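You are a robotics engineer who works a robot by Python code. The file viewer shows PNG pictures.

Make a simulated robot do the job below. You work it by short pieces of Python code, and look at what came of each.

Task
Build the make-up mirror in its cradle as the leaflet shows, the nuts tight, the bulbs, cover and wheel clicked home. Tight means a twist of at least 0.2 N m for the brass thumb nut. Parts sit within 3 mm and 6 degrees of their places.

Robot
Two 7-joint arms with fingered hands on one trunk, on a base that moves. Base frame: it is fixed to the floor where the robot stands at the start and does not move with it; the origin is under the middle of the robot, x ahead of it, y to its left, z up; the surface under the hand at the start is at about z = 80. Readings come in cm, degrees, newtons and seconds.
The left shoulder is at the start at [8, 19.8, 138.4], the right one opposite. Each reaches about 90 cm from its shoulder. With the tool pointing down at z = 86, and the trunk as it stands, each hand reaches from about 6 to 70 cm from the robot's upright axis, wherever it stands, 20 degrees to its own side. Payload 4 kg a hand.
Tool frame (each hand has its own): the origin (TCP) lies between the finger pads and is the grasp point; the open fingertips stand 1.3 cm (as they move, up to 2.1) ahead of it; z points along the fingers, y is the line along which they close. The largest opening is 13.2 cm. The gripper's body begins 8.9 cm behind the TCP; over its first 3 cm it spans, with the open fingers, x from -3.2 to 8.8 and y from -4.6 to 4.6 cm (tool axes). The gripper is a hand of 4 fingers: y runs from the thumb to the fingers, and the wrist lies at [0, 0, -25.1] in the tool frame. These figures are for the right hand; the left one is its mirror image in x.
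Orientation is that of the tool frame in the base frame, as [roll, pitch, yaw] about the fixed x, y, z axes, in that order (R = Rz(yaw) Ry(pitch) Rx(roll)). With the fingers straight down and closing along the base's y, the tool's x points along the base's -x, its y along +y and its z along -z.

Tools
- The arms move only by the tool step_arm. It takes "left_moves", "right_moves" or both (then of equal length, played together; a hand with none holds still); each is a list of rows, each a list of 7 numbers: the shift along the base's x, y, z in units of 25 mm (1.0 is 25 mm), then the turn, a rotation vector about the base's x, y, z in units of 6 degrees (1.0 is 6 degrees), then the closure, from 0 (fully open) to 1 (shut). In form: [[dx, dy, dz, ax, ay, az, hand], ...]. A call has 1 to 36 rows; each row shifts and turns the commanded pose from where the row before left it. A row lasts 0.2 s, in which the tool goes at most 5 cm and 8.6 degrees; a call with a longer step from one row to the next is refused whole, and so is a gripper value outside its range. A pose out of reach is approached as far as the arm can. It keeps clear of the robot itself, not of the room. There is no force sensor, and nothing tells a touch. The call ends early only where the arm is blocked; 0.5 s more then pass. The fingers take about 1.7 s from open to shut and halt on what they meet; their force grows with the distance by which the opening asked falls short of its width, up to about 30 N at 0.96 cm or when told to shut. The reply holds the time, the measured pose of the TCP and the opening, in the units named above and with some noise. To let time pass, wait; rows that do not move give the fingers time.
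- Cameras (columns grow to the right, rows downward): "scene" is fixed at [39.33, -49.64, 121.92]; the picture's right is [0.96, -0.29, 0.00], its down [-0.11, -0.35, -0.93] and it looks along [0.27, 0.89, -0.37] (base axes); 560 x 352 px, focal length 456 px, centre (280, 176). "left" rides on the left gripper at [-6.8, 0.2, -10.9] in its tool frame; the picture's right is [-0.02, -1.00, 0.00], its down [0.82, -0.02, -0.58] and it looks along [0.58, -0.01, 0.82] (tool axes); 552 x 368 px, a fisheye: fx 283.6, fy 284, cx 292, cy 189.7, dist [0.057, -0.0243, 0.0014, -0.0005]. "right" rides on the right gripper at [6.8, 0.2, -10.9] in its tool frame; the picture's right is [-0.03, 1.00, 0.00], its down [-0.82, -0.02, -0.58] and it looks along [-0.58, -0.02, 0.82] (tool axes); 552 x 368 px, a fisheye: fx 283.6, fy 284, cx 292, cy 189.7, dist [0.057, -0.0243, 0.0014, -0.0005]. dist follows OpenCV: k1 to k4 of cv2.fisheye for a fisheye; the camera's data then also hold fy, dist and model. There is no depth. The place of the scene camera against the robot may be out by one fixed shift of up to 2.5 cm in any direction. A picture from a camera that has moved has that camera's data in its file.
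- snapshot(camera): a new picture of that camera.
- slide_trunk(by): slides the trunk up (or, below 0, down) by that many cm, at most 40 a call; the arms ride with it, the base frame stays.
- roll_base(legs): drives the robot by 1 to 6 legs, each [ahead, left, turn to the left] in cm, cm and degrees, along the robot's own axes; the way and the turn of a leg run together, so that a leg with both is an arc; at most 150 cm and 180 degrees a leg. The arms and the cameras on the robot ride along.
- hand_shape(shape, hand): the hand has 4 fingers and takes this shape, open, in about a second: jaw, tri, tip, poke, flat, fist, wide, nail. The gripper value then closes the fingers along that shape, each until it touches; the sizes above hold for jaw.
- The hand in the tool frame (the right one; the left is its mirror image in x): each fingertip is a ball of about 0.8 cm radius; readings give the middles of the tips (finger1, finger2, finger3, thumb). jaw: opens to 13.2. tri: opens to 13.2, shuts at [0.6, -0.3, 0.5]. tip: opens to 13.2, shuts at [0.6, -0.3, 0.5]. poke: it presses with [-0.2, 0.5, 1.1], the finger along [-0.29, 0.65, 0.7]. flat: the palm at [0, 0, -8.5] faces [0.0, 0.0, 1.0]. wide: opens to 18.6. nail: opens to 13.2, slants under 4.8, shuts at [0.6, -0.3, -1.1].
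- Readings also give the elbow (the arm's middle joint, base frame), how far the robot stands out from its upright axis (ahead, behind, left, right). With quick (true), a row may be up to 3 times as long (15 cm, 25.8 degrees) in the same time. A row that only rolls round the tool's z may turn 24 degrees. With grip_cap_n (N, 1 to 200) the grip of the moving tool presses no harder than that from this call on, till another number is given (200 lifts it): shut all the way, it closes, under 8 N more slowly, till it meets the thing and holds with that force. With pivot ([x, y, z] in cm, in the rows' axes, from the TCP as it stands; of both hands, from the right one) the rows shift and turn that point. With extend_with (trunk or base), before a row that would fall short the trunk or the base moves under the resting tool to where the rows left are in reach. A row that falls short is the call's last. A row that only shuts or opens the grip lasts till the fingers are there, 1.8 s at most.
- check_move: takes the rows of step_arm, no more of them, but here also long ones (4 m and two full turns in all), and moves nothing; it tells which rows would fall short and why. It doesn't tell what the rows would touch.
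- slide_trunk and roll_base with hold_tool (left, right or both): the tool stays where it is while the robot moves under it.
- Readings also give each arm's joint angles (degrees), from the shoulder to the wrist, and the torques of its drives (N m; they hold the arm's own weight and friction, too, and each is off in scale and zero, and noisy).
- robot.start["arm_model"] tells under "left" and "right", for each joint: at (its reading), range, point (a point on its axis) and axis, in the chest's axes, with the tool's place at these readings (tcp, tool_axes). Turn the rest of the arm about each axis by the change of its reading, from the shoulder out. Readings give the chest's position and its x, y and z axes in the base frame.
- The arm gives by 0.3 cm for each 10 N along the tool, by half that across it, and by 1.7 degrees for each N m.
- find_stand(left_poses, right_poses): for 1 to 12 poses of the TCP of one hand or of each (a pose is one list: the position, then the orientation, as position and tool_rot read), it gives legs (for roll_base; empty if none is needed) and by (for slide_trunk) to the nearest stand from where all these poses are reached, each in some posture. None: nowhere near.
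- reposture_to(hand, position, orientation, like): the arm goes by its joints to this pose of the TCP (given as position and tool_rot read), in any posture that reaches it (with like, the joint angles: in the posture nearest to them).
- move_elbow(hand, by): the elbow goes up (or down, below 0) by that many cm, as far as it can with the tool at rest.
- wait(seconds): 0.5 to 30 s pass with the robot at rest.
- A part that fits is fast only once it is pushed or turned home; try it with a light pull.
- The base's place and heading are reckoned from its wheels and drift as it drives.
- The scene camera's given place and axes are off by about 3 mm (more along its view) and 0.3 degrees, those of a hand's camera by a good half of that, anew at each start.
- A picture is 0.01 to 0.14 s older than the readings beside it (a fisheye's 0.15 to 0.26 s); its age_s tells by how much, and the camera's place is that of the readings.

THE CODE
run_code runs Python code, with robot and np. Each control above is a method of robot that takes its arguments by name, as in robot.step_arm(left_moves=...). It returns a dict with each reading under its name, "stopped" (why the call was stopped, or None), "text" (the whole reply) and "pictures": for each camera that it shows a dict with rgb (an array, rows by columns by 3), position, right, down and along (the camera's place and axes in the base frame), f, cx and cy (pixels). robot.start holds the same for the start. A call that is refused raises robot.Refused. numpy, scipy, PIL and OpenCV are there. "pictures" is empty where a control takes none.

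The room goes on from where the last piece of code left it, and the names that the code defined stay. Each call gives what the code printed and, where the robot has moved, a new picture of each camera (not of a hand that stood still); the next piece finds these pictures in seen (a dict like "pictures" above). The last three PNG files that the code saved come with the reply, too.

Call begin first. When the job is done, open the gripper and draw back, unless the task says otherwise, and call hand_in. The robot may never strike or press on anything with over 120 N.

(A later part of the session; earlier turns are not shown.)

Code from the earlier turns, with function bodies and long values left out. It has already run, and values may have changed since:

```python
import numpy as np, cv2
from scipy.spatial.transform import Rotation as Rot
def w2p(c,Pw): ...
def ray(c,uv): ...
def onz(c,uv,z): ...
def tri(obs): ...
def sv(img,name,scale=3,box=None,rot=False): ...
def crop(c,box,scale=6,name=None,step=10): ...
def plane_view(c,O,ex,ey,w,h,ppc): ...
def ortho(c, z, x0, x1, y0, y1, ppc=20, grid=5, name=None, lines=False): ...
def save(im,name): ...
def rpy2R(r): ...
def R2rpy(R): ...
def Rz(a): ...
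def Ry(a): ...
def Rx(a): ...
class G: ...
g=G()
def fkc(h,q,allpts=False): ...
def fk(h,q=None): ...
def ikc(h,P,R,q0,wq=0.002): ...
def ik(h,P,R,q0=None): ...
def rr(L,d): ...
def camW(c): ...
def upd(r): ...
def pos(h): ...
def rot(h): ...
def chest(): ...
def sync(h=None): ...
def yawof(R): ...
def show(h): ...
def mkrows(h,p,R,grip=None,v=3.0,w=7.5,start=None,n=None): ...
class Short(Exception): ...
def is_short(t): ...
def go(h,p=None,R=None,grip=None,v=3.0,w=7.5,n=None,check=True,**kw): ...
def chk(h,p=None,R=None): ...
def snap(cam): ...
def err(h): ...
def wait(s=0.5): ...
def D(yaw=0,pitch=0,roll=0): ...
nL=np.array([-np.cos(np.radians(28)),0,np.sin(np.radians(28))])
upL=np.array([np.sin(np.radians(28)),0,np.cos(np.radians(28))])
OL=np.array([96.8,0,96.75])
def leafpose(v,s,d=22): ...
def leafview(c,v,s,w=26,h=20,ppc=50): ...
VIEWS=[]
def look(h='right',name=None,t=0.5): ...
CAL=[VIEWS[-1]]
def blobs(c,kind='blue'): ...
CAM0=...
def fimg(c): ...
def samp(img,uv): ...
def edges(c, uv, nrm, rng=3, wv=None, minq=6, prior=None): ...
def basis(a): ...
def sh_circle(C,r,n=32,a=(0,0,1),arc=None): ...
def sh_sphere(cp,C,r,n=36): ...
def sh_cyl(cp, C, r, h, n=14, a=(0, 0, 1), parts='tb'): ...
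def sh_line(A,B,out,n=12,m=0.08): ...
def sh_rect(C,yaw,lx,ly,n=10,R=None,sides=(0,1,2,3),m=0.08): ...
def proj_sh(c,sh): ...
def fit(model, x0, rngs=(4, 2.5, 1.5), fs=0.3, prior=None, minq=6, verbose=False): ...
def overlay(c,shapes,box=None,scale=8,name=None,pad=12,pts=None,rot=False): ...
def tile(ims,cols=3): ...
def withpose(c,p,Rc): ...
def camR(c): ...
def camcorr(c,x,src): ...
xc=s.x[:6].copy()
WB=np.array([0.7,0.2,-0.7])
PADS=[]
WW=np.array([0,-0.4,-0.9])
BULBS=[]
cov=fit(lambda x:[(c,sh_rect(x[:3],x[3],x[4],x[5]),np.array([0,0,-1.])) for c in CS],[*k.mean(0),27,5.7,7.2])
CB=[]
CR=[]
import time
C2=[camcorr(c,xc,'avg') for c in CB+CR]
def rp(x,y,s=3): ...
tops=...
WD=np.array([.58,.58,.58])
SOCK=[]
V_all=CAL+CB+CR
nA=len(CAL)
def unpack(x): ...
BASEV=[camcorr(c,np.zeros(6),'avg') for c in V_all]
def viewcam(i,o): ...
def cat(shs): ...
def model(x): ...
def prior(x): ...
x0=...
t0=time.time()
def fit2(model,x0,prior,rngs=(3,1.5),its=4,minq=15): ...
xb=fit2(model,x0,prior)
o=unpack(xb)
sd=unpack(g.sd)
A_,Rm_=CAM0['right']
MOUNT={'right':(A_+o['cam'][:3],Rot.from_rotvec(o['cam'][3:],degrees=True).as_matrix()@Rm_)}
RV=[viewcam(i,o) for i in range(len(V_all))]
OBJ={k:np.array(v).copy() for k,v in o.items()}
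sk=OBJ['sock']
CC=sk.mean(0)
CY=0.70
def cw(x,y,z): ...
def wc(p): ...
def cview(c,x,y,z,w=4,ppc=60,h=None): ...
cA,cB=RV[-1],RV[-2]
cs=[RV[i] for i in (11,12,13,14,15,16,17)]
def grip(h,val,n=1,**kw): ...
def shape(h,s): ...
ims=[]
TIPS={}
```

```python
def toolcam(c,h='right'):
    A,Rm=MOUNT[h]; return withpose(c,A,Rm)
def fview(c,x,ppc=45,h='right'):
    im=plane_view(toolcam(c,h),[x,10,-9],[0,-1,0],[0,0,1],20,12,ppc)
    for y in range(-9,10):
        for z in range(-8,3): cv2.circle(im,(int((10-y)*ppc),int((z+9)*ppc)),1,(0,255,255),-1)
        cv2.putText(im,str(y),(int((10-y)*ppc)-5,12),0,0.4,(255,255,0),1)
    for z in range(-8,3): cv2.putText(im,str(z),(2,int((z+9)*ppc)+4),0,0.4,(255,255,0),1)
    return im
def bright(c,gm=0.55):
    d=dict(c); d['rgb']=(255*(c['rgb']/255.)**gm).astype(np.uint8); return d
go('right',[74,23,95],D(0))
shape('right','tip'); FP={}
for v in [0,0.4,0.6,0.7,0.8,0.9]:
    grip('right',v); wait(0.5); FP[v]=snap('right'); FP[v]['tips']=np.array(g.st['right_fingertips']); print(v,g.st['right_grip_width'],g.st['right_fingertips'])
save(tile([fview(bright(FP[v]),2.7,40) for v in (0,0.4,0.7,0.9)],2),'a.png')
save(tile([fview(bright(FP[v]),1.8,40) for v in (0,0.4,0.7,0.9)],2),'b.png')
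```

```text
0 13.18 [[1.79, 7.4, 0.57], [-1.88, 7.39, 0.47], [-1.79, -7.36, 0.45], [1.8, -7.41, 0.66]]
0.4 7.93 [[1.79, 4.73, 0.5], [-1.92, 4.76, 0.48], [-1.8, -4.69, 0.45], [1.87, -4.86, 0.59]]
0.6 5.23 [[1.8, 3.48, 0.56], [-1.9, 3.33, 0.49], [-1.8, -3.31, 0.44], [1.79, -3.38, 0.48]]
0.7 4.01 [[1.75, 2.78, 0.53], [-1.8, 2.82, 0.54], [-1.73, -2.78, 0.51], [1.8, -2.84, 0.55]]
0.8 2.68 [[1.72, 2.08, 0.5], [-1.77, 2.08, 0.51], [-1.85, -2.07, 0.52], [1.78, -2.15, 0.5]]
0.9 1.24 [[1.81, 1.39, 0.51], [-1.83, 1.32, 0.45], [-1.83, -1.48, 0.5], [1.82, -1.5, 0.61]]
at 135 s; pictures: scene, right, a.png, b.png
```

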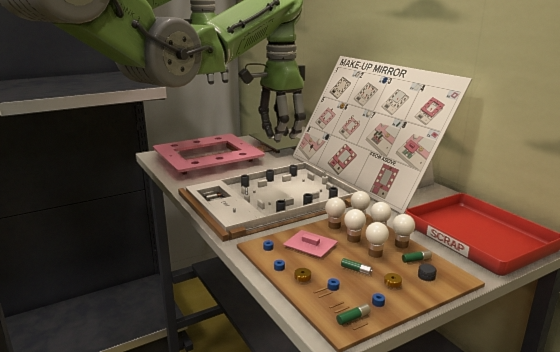

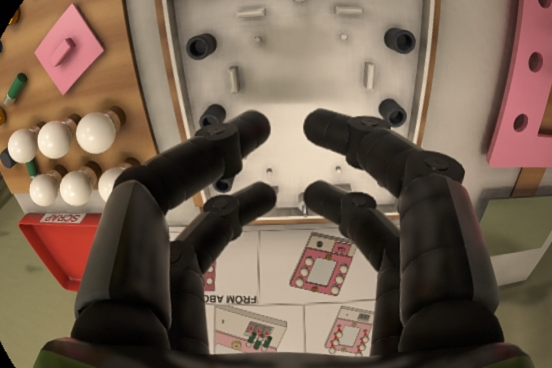

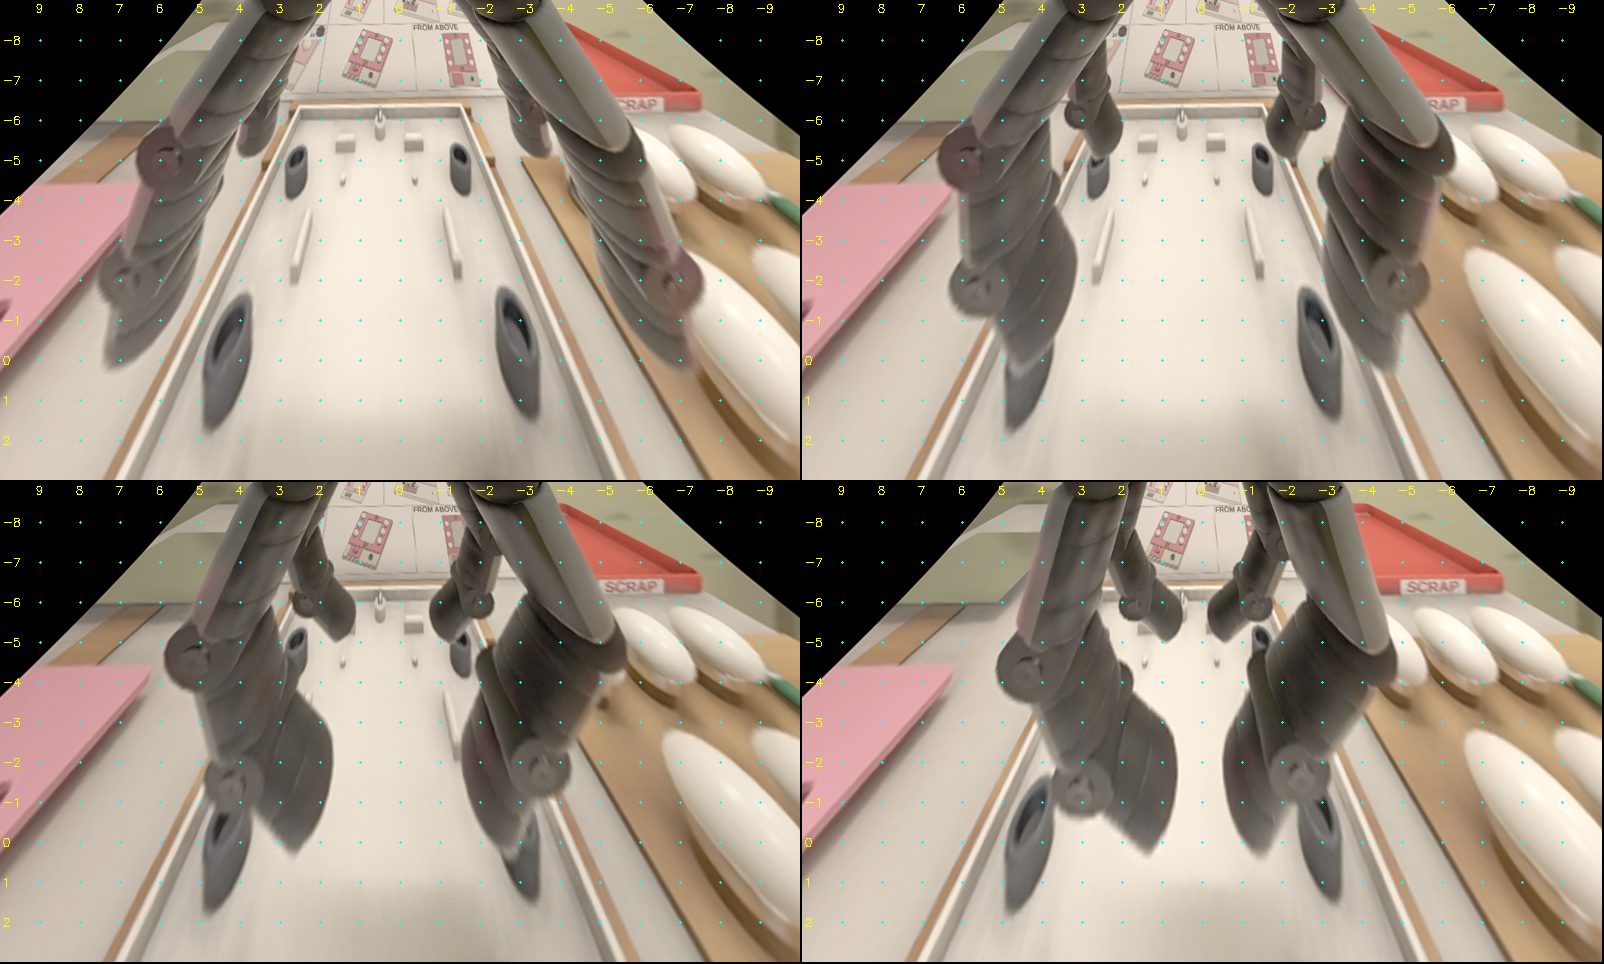

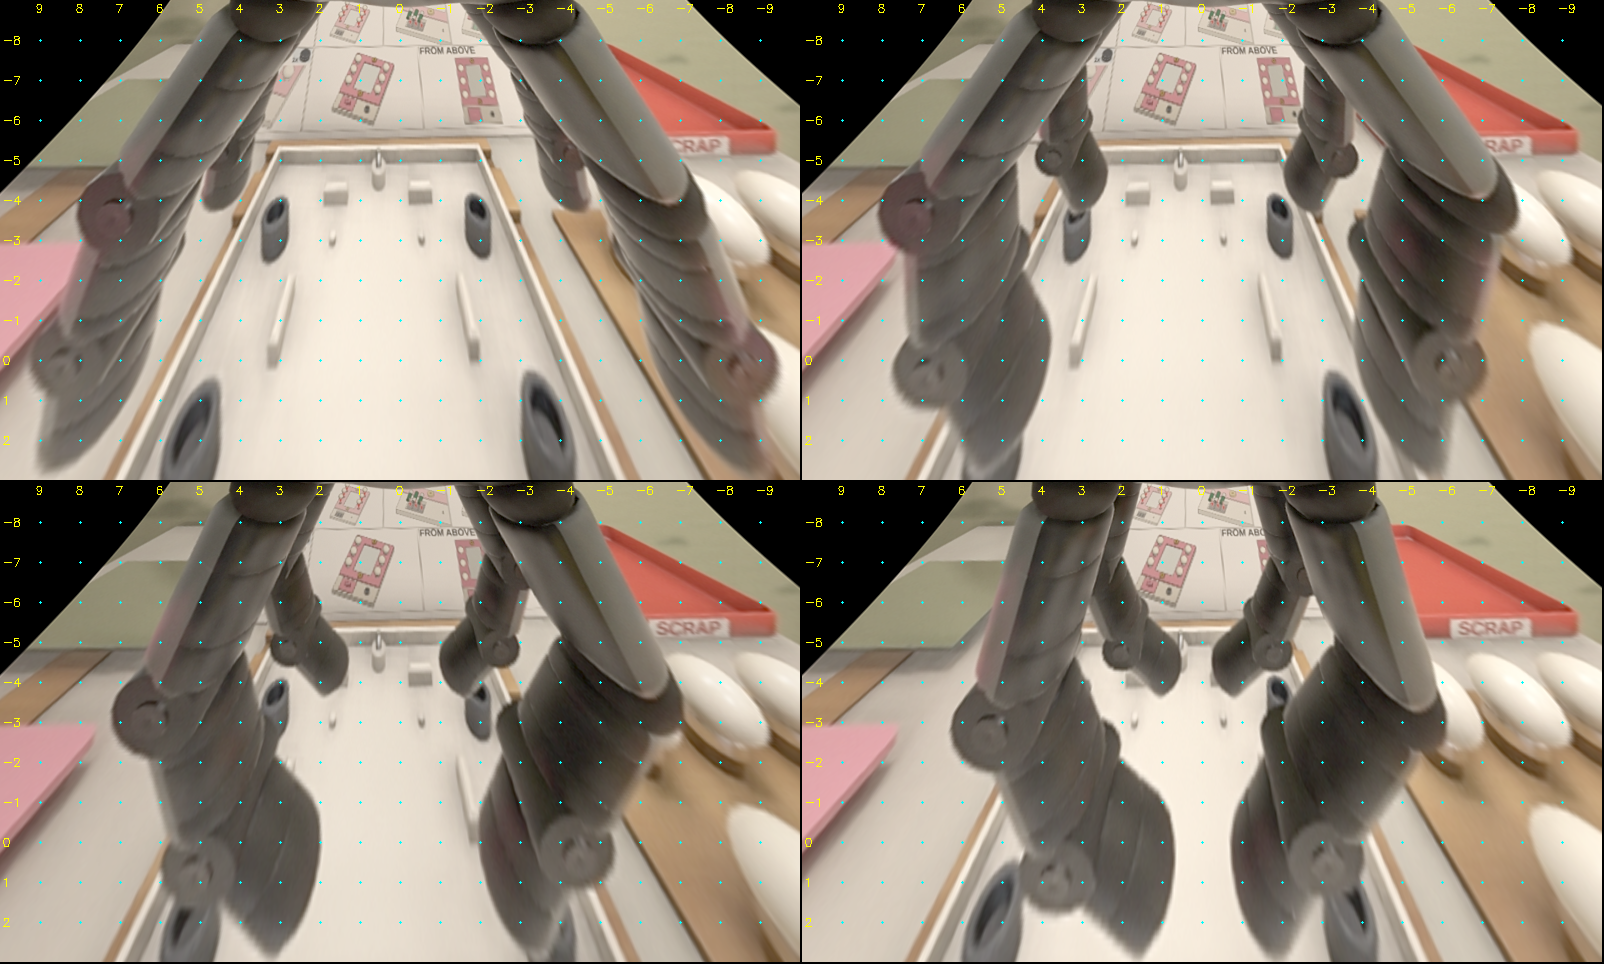

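```python
shape('right','jaw'); FJ={}
for v in [0.4,0.7,0.9,1.0]:
    grip('right',v); wait(0.5); FJ[v]=snap('right'); FJ[v]['tips']=np.array(g.st['right_fingertips']); print(v,g.st['right_grip_width'],g.st['right_fingertips'])
save(tile([fview(bright(FJ[v]),2.7,40) for v in (0.4,0.7,0.9,1.0)],2),'a.png')
ims=[]
for s_ in ['poke','fist','flat']:
    shape('right',s_); wait(0.5); print(s_,g.st['right_fingertips'])
    ims.append(bright(snap('right'),0.7)['rgb'][::-1,::-1]); ims.append(cv2.resize(snap('scene')['rgb'][0:184,160:436],None,fx=2,fy=2))
save(tile(ims,2),'b.png')
shape('right','jaw')
```

```text
0.4 8.03 [[1.86, 4.9, 0.54], [-1.85, 4.79, 0.55], [-1.77, -4.81, 0.5], [1.92, -4.77, 0.47]]
0.7 3.79 [[1.75, 2.68, 0.46], [-1.75, 2.7, 0.45], [-1.82, -2.72, 0.52], [1.79, -2.67, 0.46]]
0.9 1.38 [[1.85, 1.38, 0.51], [-1.84, 1.41, 0.57], [-1.79, -1.43, 0.46], [1.83, -1.47, 0.45]]
1.0 0.0 [[1.83, 0.6, 0.44], [-1.83, 0.46, 0.38], [-1.87, -0.4, 0.48], [1.77, -0.29, 0.34]]
poke [[1.78, 1.07, -3.27], [-1.82, 1.1, -3.31], [-1.86, -1.06, -3.32], [0.0, -0.05, 0.63]]
fist [[1.78, -2.33, -0.81], [-1.8, 0.17, -0.99], [-1.85, -0.7, -0.75], [1.11, 0.87, -0.79]]
flat [[1.78, 1.44, 1.46], [-1.81, 0.86, 1.42], [-1.81, -0.99, 1.4], [0.71, 2.4, 0.2]]
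at 150 s; pictures: scene, right, a.png, b.png
```

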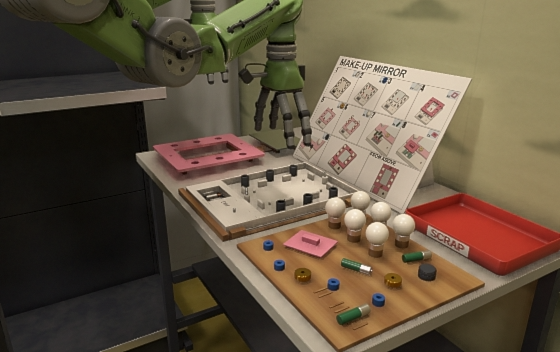

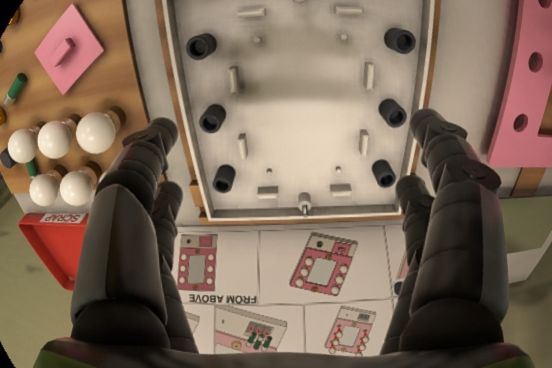

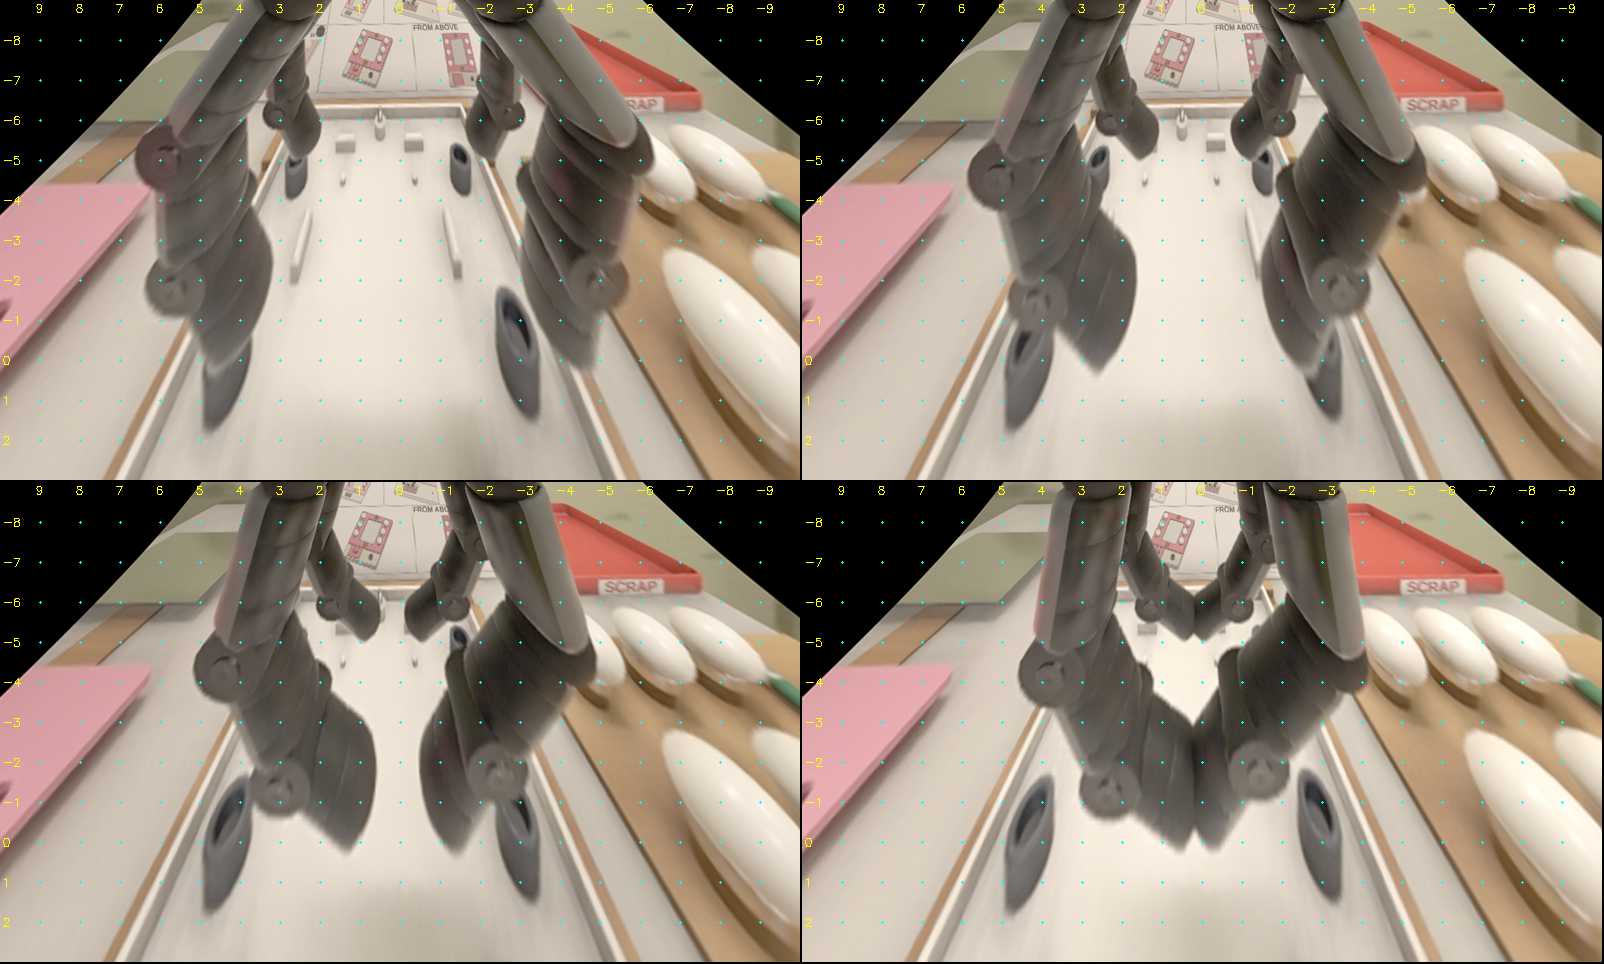

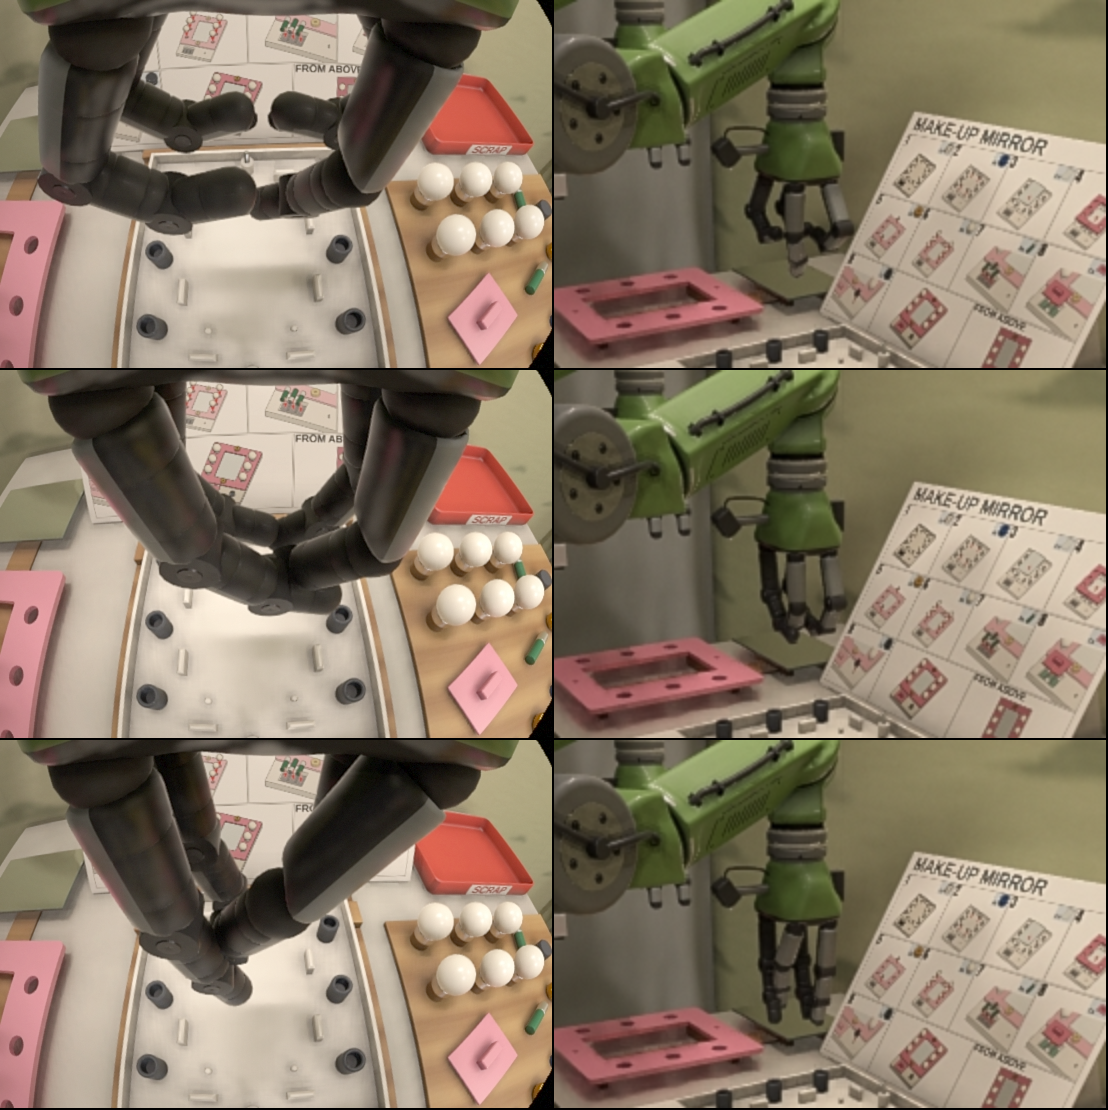

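```python
ims=[]
for v in (0.4,0.7,0.9):
    c=toolcam(bright(FP[v],0.7)); ims.append(overlay(c,[sh_sphere(c['position'],t,0.8) for t in FP[v]['tips']],(150,90,430,230),4))
save(tile(ims,1),'a.png')
RB=RV[:10]
WG=None
# nuts, wheel, batteries
NUTS=[]
for p in [(60.9,-7.1),(71.5,-14.7)]:
    x=fit(lambda x:[(c,sh_cyl(c['position'],x[:3],x[3],x[2]-80.93),np.array([0,0.2,1.])) for c in RB],[*p,81.9,1.3],minq=5); print('nut',x,g.q); NUTS.append(x)
p=onz(RV[0],rp(1026,452),82.4); 
WH=fit(lambda x:[(c,sh_cyl(c['position'],x[:3],x[3],x[2]-80.93),np.array([.8,.5,0])) for c in RB],[*p,1.25]); print('wheel',WH,g.q)
save(tile([overlay(c,[sh_cyl(c['position'],x[:3],x[3],x[2]-80.93)],None,7,pad=8) for x in NUTS+[WH] for c in (RV[0],RV[1],RV[2],RV[3],RV[8])],5),'b.png')
def wview(c,x,y,z,w=4,ppc=60,h=None,st=0.5):
    h=h or w
    im=plane_view(c,[x+h/2,y+w/2,z],[0,-1,0],[-1,0,0],w,h,ppc)
    for xx in np.arange(np.ceil((x-h/2)/st)*st,x+h/2,st):
        for yy in np.arange(np.ceil((y-w/2)/st)*st,y+w/2,st):
            cv2.circle(im,(int((y+w/2-yy)*ppc),int((x+h/2-xx)*ppc)),1,(0,255,255) if (xx%1==0 and yy%1==0) else (0,120,255),-1)
    for xx in np.arange(np.ceil(x-h/2),x+h/2,1): cv2.putText(im,'%g'%xx,(2,int((x+h/2-xx)*ppc)+4),0,0.35,(255,0,0),1)
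    for yy in np.arange(np.ceil(y-w/2),y+w/2,1): cv2.putText(im,'%g'%yy,(int((y+w/2-yy)*ppc)-8,10),0,0.35,(255,0,0),1)
    return im
save(wview(RV[0],70,-6.5,81.65,32,40,29,1),'c.png')
x=fit(lambda x:[(c,sh_circle([*OBJ['pads'][j],81.95],x[0],16),np.array([0,0.5,0.9])) for c in RB for j in range(4)],[0.36],rngs=(1.5,1.5)); print('pad hole',x,g.q)
```

```text
nut [60.93 -6.87 82.48  1.28] (257, 0.47, 0.59)
nut [ 72.11 -14.96  82.     1.26] (230, 0.26, 0.87)
wheel [ 78.13 -15.96  82.31   1.34] (247, 0.09, 1.0)
pad hole [0.34] (542, 0.22, 0.94)
at 150 s; pictures: a.png, b.png, c.png
```

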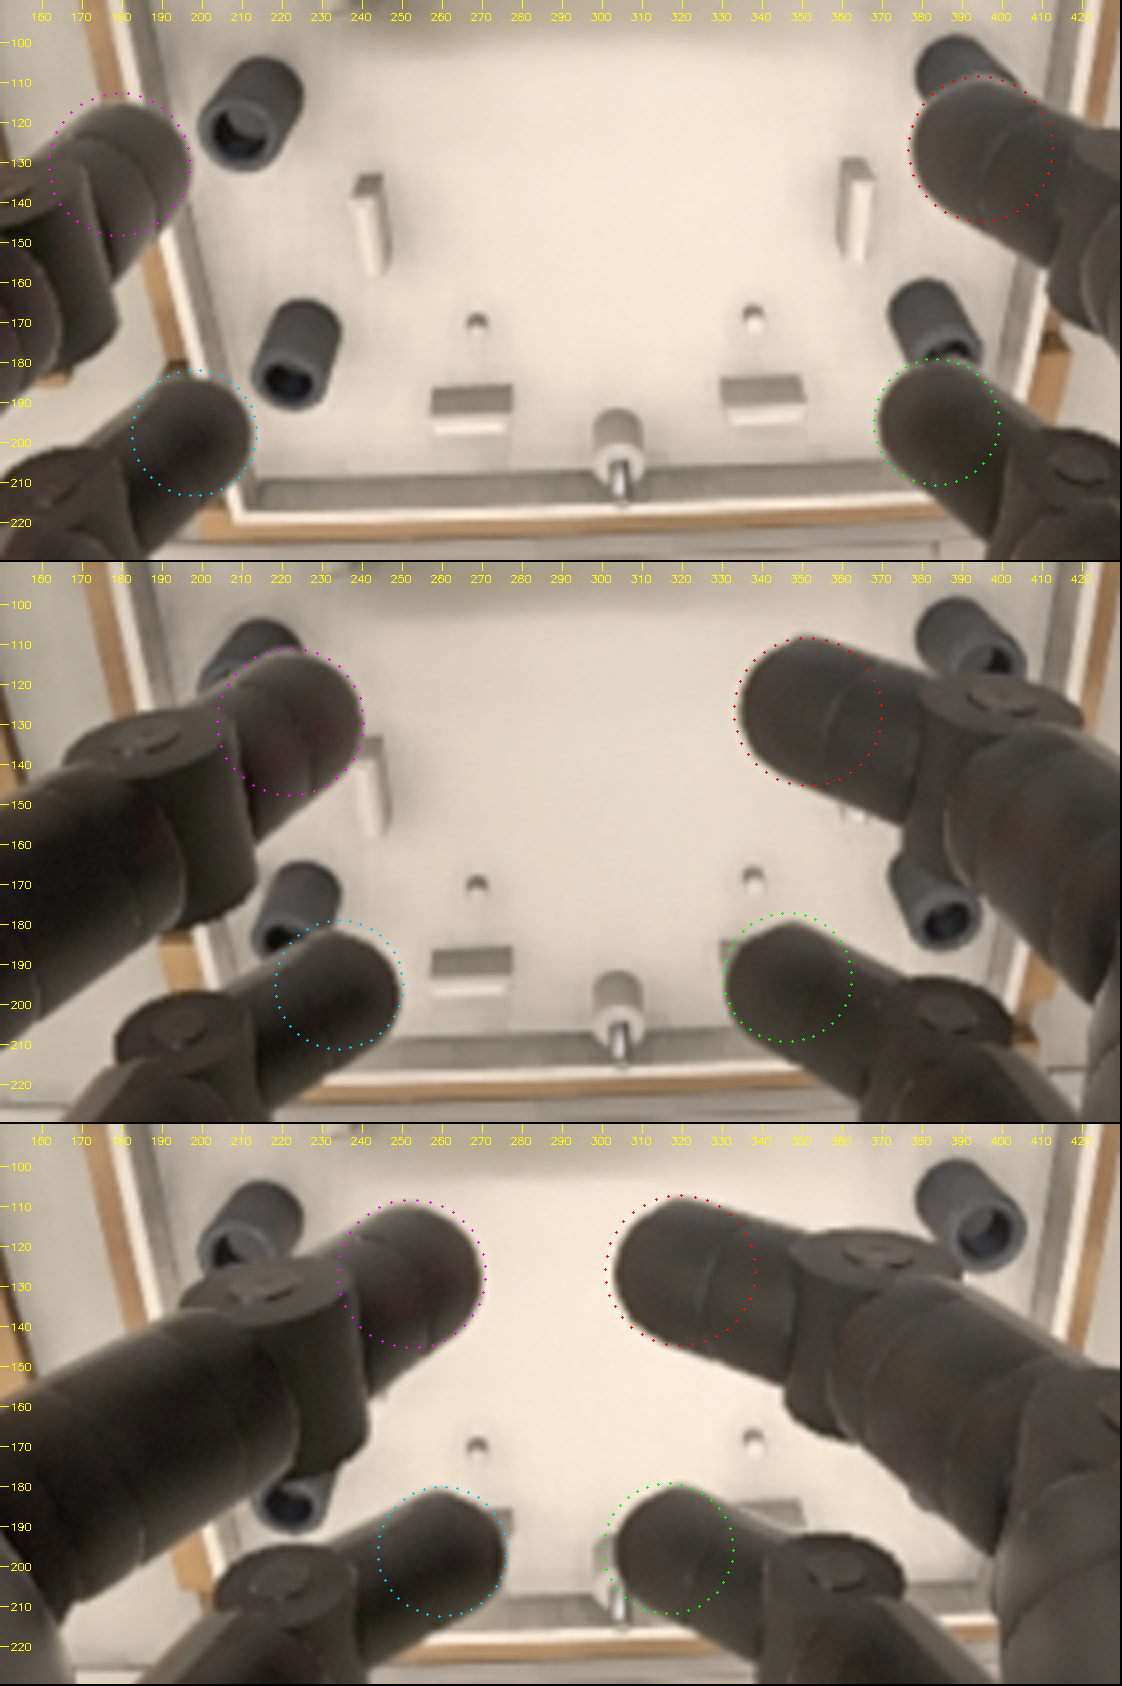

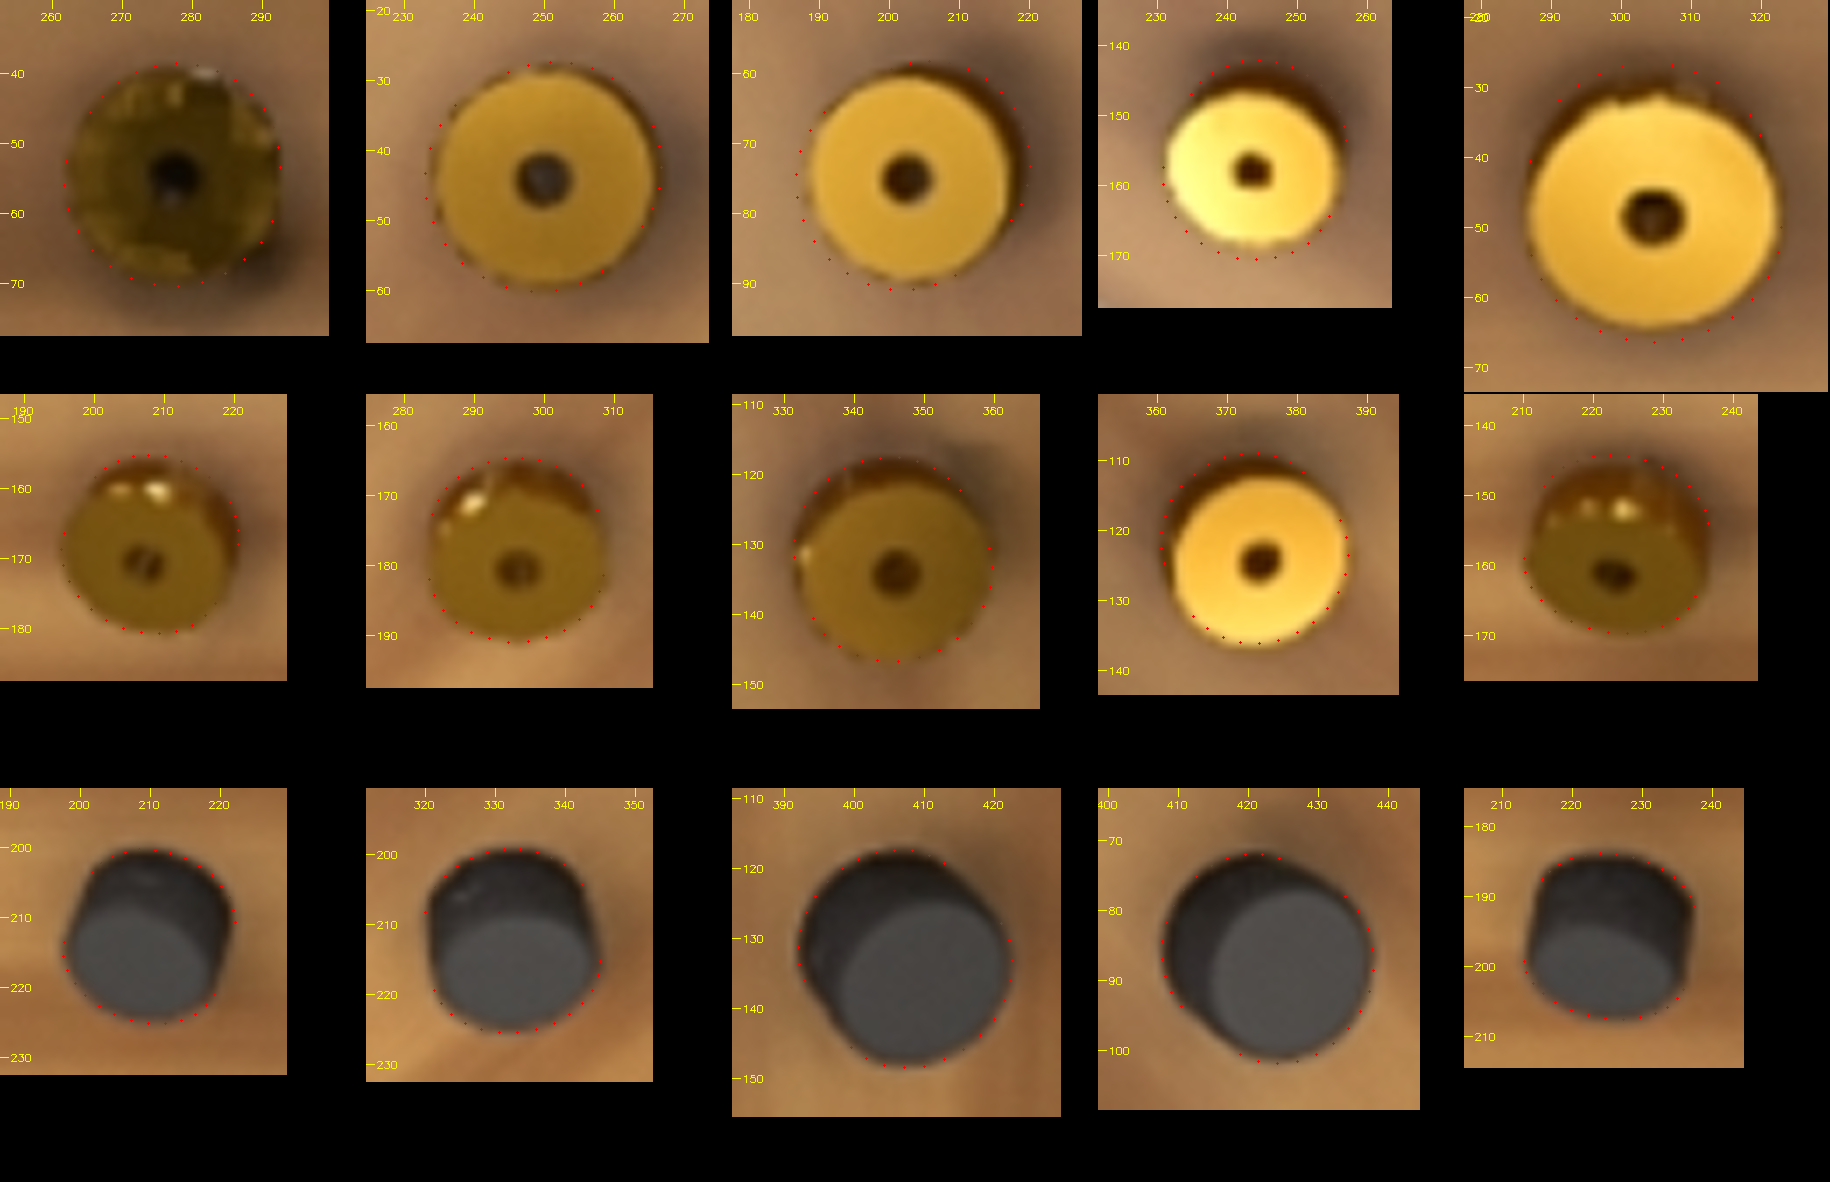

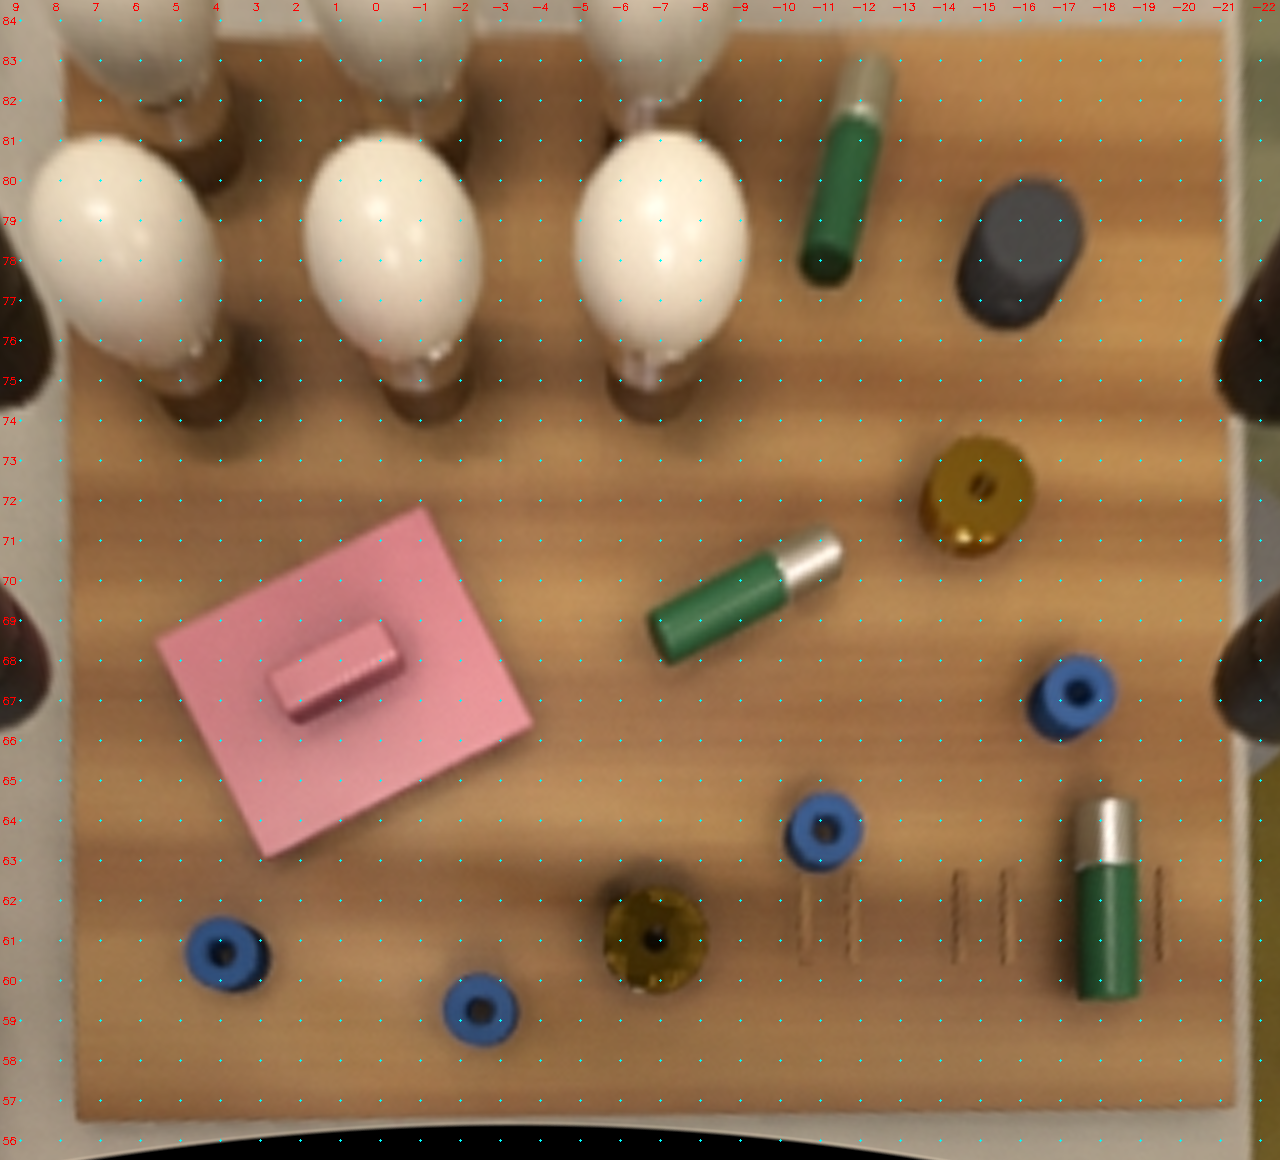

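```python
save(tile([cview(RV[i],0,0,82.0,23,32,25) for i in (13,16)],2),'a.png')
cs=[RV[i] for i in (11,12,13,14,15,16,17)]
def gm(x):
    out=[]
    for c in cs:
        shs=[]
        for sx in (-1,1):
            for sy in (-1,1):
                shs.append(sh_rect(cw(sx*x[0],sy*x[1],x[4]),CY,x[5],x[6],n=4,sides=(0,2),m=0.2))
                shs.append(sh_rect(cw(sx*x[2],sy*x[3],x[4]),CY,x[6],x[5],n=4,sides=(1,3),m=0.2))
        out.append((c,cat(shs),np.array([-.58,-.58,-.58])))
    return out
save(tile([cview(c,x,y,82.0,4,45) for (x,y) in [(8.5,3.6),(-8.5,-3.6),(3.3,5.8),(-3.3,-5.8)] for c in cs],7),'b.png')
```

```text
at 150 s; pictures: a.png, b.png
```

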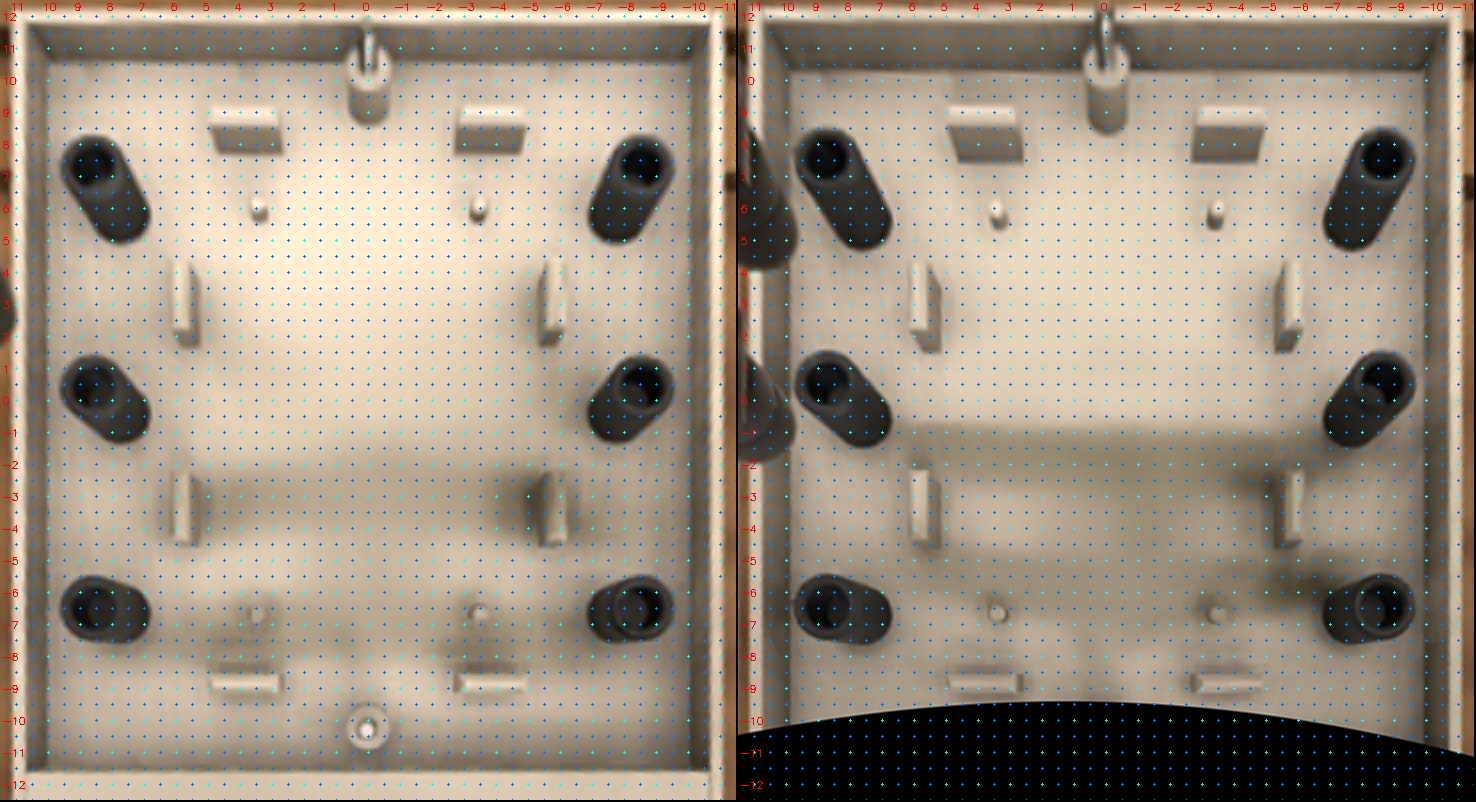

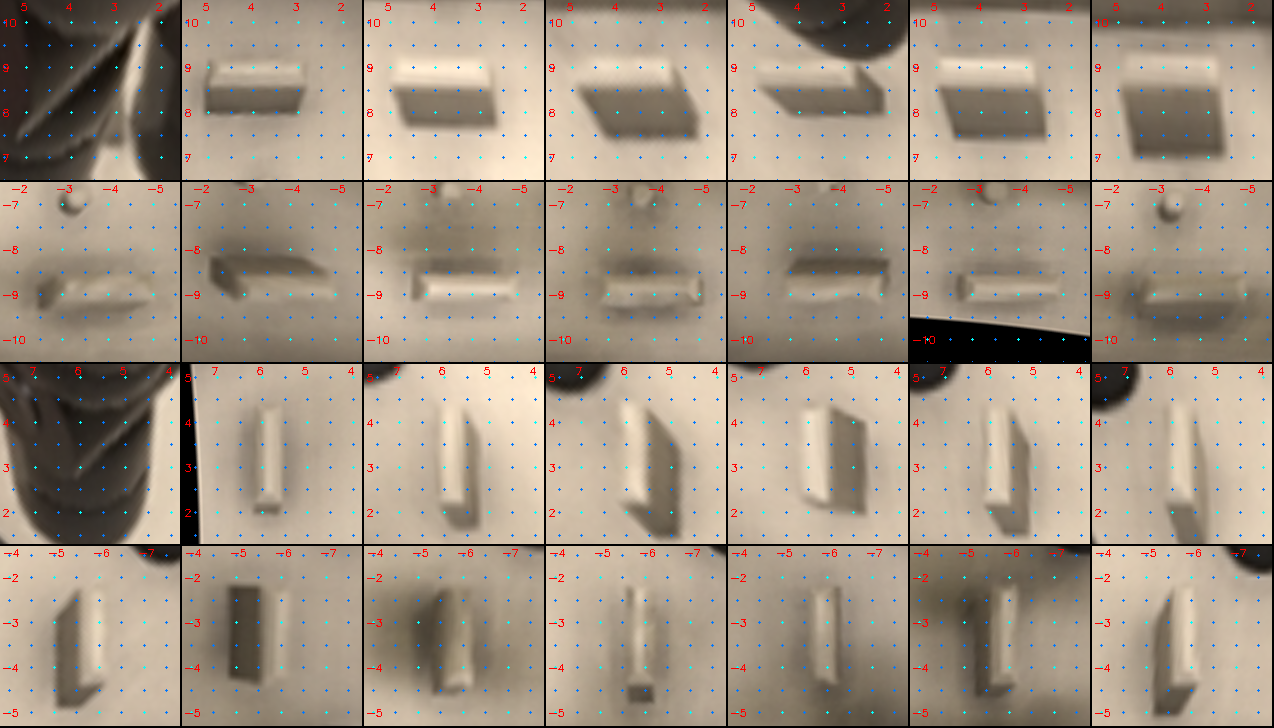

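```python
lib5=r'''
def handballs(w,h='right',wB=None,tips=None,full=True):
    # spheres (x,y,z,r) in the tool frame for the jaw at opening w
    out=[]; sx=1 if h=='right' else -1
    for k,(x,s) in enumerate([(1.8,1),(-1.8,1),(-1.8,-1),(1.8,-1)]):
        ww=w if (x>0 or wB is None) else wB
        y=ww/2+0.8; tip=np.array([x*sx,s*y,0.5])
        if tips is not None: tip=np.array(tips[k]); y=abs(tip[1])
        if k==3: dy=np.interp(y,[0.4,1.4,2.8,4.8,7.4],[1.45,2.55,3.55,5.0,6.9]); dz=np.interp(y,[0.4,1.4,2.8,7.4],[-1.7,-1.7,-1.85,-1.9])
        else: dy=np.interp(y,[0.4,1.4,2.8,4.8,7.4],[2.3,2.95,4.2,5.7,6.9]); dz=np.interp(y,[0.4,1.4,2.8,4.8,7.4],[-1.25,-1.3,-1.4,-1.8,-1.9])
        py=np.interp(y,[0.4,1.4,2.8,4.8,7.4],[3.8,4.35,5.25,5.9,5.9]); pz=np.interp(y,[0.4,1.4,2.8,4.8],[-4.2,-4.35,-4.65,-5.0])
        ch=[np.r_[tip,0.8],np.r_[x*sx,s*dy,dz,0.9],np.r_[x*sx,s*py,pz,1.05],np.r_[x*sx,s*3.0,-9.3,1.15]]
        for a,b in zip(ch[:-1],ch[1:]):
            for t in np.linspace(0,1,8,endpoint=False): out.append(a+(b-a)*t)
    if full:
        for x in (-1.5,0,1.5):
            for y in (-2.8,0,2.8): out.append([x,y,-10.7,1.9])
        out.append([sx*7.2,0.2,-11.6,2.6])
    return np.array(out)
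def sd_box(P,C,half,yaw=0):
    q=np.abs((P-C)@Rz(yaw))-half
    return np.linalg.norm(np.maximum(q,0),axis=1)+np.minimum(q.max(1),0)
def sd_cyl(P,C,r,z0):
    q=np.c_[np.linalg.norm(P[:,:2]-np.asarray(C)[:2],axis=1)-r,np.abs(P[:,2]-(C[2]+z0)/2)-(C[2]-z0)/2]
    return np.linalg.norm(np.maximum(q,0),axis=1)+np.minimum(q.max(1),0)
def sd_sph(P,C,r): return np.linalg.norm(P-C,axis=1)-r
OB={}
def clear(p,R,w,h='right',skip=(),wB=None,top=2):
    B=handballs(w,h,wB); P=np.asarray(p)+B[:,:3]@R.T
    d=sorted((round(float((f(P,*a)-B[:,3]).min()),2),k) for k,(f,*a) in OB.items() if not any(k.startswith(s) for s in skip))
    return d[:top]
def handmask(c,h='right',grow=3):
    B=handballs(0,h,tips=c['tips'],full=False); tc=toolcam(c,h); m=np.zeros((368,552),np.uint8)
    uv=w2p(tc,B[:,:3]); L=np.linalg.norm(B[:,:3]-tc['position'],axis=1)
    for u,l,b in zip(uv,L,B): cv2.circle(m,(int(round(u[0])),int(round(u[1]))),int(290*np.arcsin(min(1,b[3]/l))*1.04+grow),1,-1)
    m[340:]=1
    return m>0
def look(h='right',t=0.5,mask=True):
    if t: wait(t)
    c=snap(h); A0,Rm0=CAM0[h]; tR1=(Rm0.T@camR(c)).T
    tR=Rot.from_matrix([tR1,rot(h)]).mean().as_matrix(); tp=(c['position']-tR1@A0+pos(h))/2
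    c['tips']=np.array(g.st[h+'_fingertips']); c['hand']=h; c['rp']=tp; c['rR']=tR; c['cmd']=g.cmd[h]
    if mask: c['mask']=handmask(c,h)
    c=attool(c,tp,tR); VIEWS.append(c); return c
def attool(c,tp,tR):
    A,Rm=MOUNT[c['hand']]; d=withpose(c,tp+tR@A,Rm@tR.T); d['tp']=tp; d['tR']=tR; return d
def localize(c,marks,rngs=(3,1.5),sp=0.06,sr=0.1,minq=15):
    def cc(x): return attool(c,c['rp']+x[:3],Rot.from_rotvec(x[3:],degrees=True).as_matrix()@c['rR'])
    def model(x):
        d=cc(x); return [(d,sh,wv) for sh,wv in marks(d['position'])]
    x=fit2(model,np.zeros(6),lambda x:np.r_[x[:3]/sp,x[3:]/sr]*0.4,rngs,minq=minq)
    d=cc(x); d['dx']=x; return d
'''
open('lib5.py','w').write(lib5); exec(lib5)
ZB=80.93; ZF=80.65
for sx in (-1,1):
    for sy in (-1,1):
        OB[f'gE{sx}{sy}']=(sd_box,cw(sx*8.83,sy*3.82,81.4),np.array([.28,1.1,.75]),CY)
        OB[f'gS{sx}{sy}']=(sd_box,cw(sx*3.3,sy*5.8,81.4),np.array([1.1,.28,.75]),CY)
    OB[f'boss{sx}']=(sd_cyl,cw(sx*10.15,0,82.45),0.67,80); OB[f'stud{sx}']=(sd_cyl,cw(sx*10.15,0,84.1),0.25,80)
    OB[f'rimS{sx}']=(sd_box,cw(0,sx*10.6,81.45),np.array([12,.2,1]),CY)
for i,p in enumerate(OBJ['sock']): OB[f'sock{i}']=(sd_cyl,np.r_[p,83.0],1.0,80)
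OB['rimF']=(sd_box,cw(11.75,0,81.45),np.array([.2,10.8,1]),CY)
OB['deck']=(sd_box,cw(-15.75,0,81.45),np.array([4.15,10.8,1]),CY)
OB['shaft']=(sd_cyl,cw(-15.95,-6,83.4),0.27,80)
OB['leaflet']=(lambda P:(P-OL)@nL+np.maximum(0,np.abs(P[:,1]-24)-22)+np.maximum(0,(P-OL)@upL-15),)
for i,p in enumerate(OBJ['bulbs']): OB[f'bulb{i}']=(sd_sph,p,1.9); OB[f'bst{i}']=(sd_cyl,np.r_[p[:2],83.3],1.2,80)
for i,p in enumerate(OBJ['pads']): OB[f'pad{i}']=(sd_cyl,np.r_[p,81.95],0.87,80)
for i,p in enumerate([(60.97,-6.88),(72.11,-14.96)]): OB[f'nut{i}']=(sd_cyl,np.r_[p,81.95],1.28,80)
OB['wheel']=(sd_cyl,WH[:3],1.35,80)
OB['cover']=(sd_box,np.array([67.48,0.93,81.25]),np.array([3.07,3.77,0.3]),26.8); OB['coverh']=(sd_box,np.array([67.48,0.93,82]),np.array([.5,1.5,0.7]),26.8)
BAT=[(62.05,-18.15,0.0),(69.6,-9.1,-64),(80.6,-11.6,-12)]
for i,(x,y,a) in enumerate(BAT): OB[f'bat{i}']=(sd_box,np.array([x,y,81.65]),np.array([2.5,.7,.7]),a)
PINS={'FL':(6.55,3.58),'FR':(6.55,-3.58),'NL':(-6.55,3.58),'NR':(-6.55,-3.58)}
GA=np.array([1.8,0,0.5])
for k,(x,y) in PINS.items():
  for pit in (0,-12):
    res=[]
    for yaw in range(-120,121,10):
        R=D(yaw,pit); p=cw(x,y,ZF+0.85+0.1)-R@GA
        res.append((yaw,clear(p,R,2.3,top=1)[0][0]))
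    print(k,pit,[r for r in res if r[1]>0.0])
for j in range(4):
    res=[]
    for yaw in range(-120,121,15):
        R=D(yaw,0); p=np.r_[OBJ['pads'][j],ZB+0.85]-R@GA
        res.append((yaw,clear(p,R,2.7,skip=[f'pad{j}'],top=1)[0][0]))
    print(j,[r for r in res if r[1]>0.2])
```

```text
FL 0 []
FL -12 [(-30, 0.1), (20, 0.2)]
FR 0 []
FR -12 [(-20, 0.19), (30, 0.02)]
NL 0 [(-30, 0.01)]
NL -12 [(-30, 0.15)]
NR 0 [(30, 0.22)]
NR -12 [(20, 0.16), (30, 0.12), (40, 0.02)]
0 [(30, 0.52)]
1 [(-120, 0.91), (-105, 0.95), (-90, 1.09), (-75, 1.28), (-60, 0.91), (-45, 0.6), (-30, 0.23), (15, 0.56), (30, 0.32), (45, 0.34), (120, 0.3)]
2 [(0, 0.49), (15, 0.32), (30, 0.33), (45, 0.46), (60, 0.78), (75, 0.86), (90, 1.16), (105, 0.58), (120, 0.46)]
3 [(105, 0.71), (120, 1.26)]
at 150 s; pictures: none, as the robot has not moved
```

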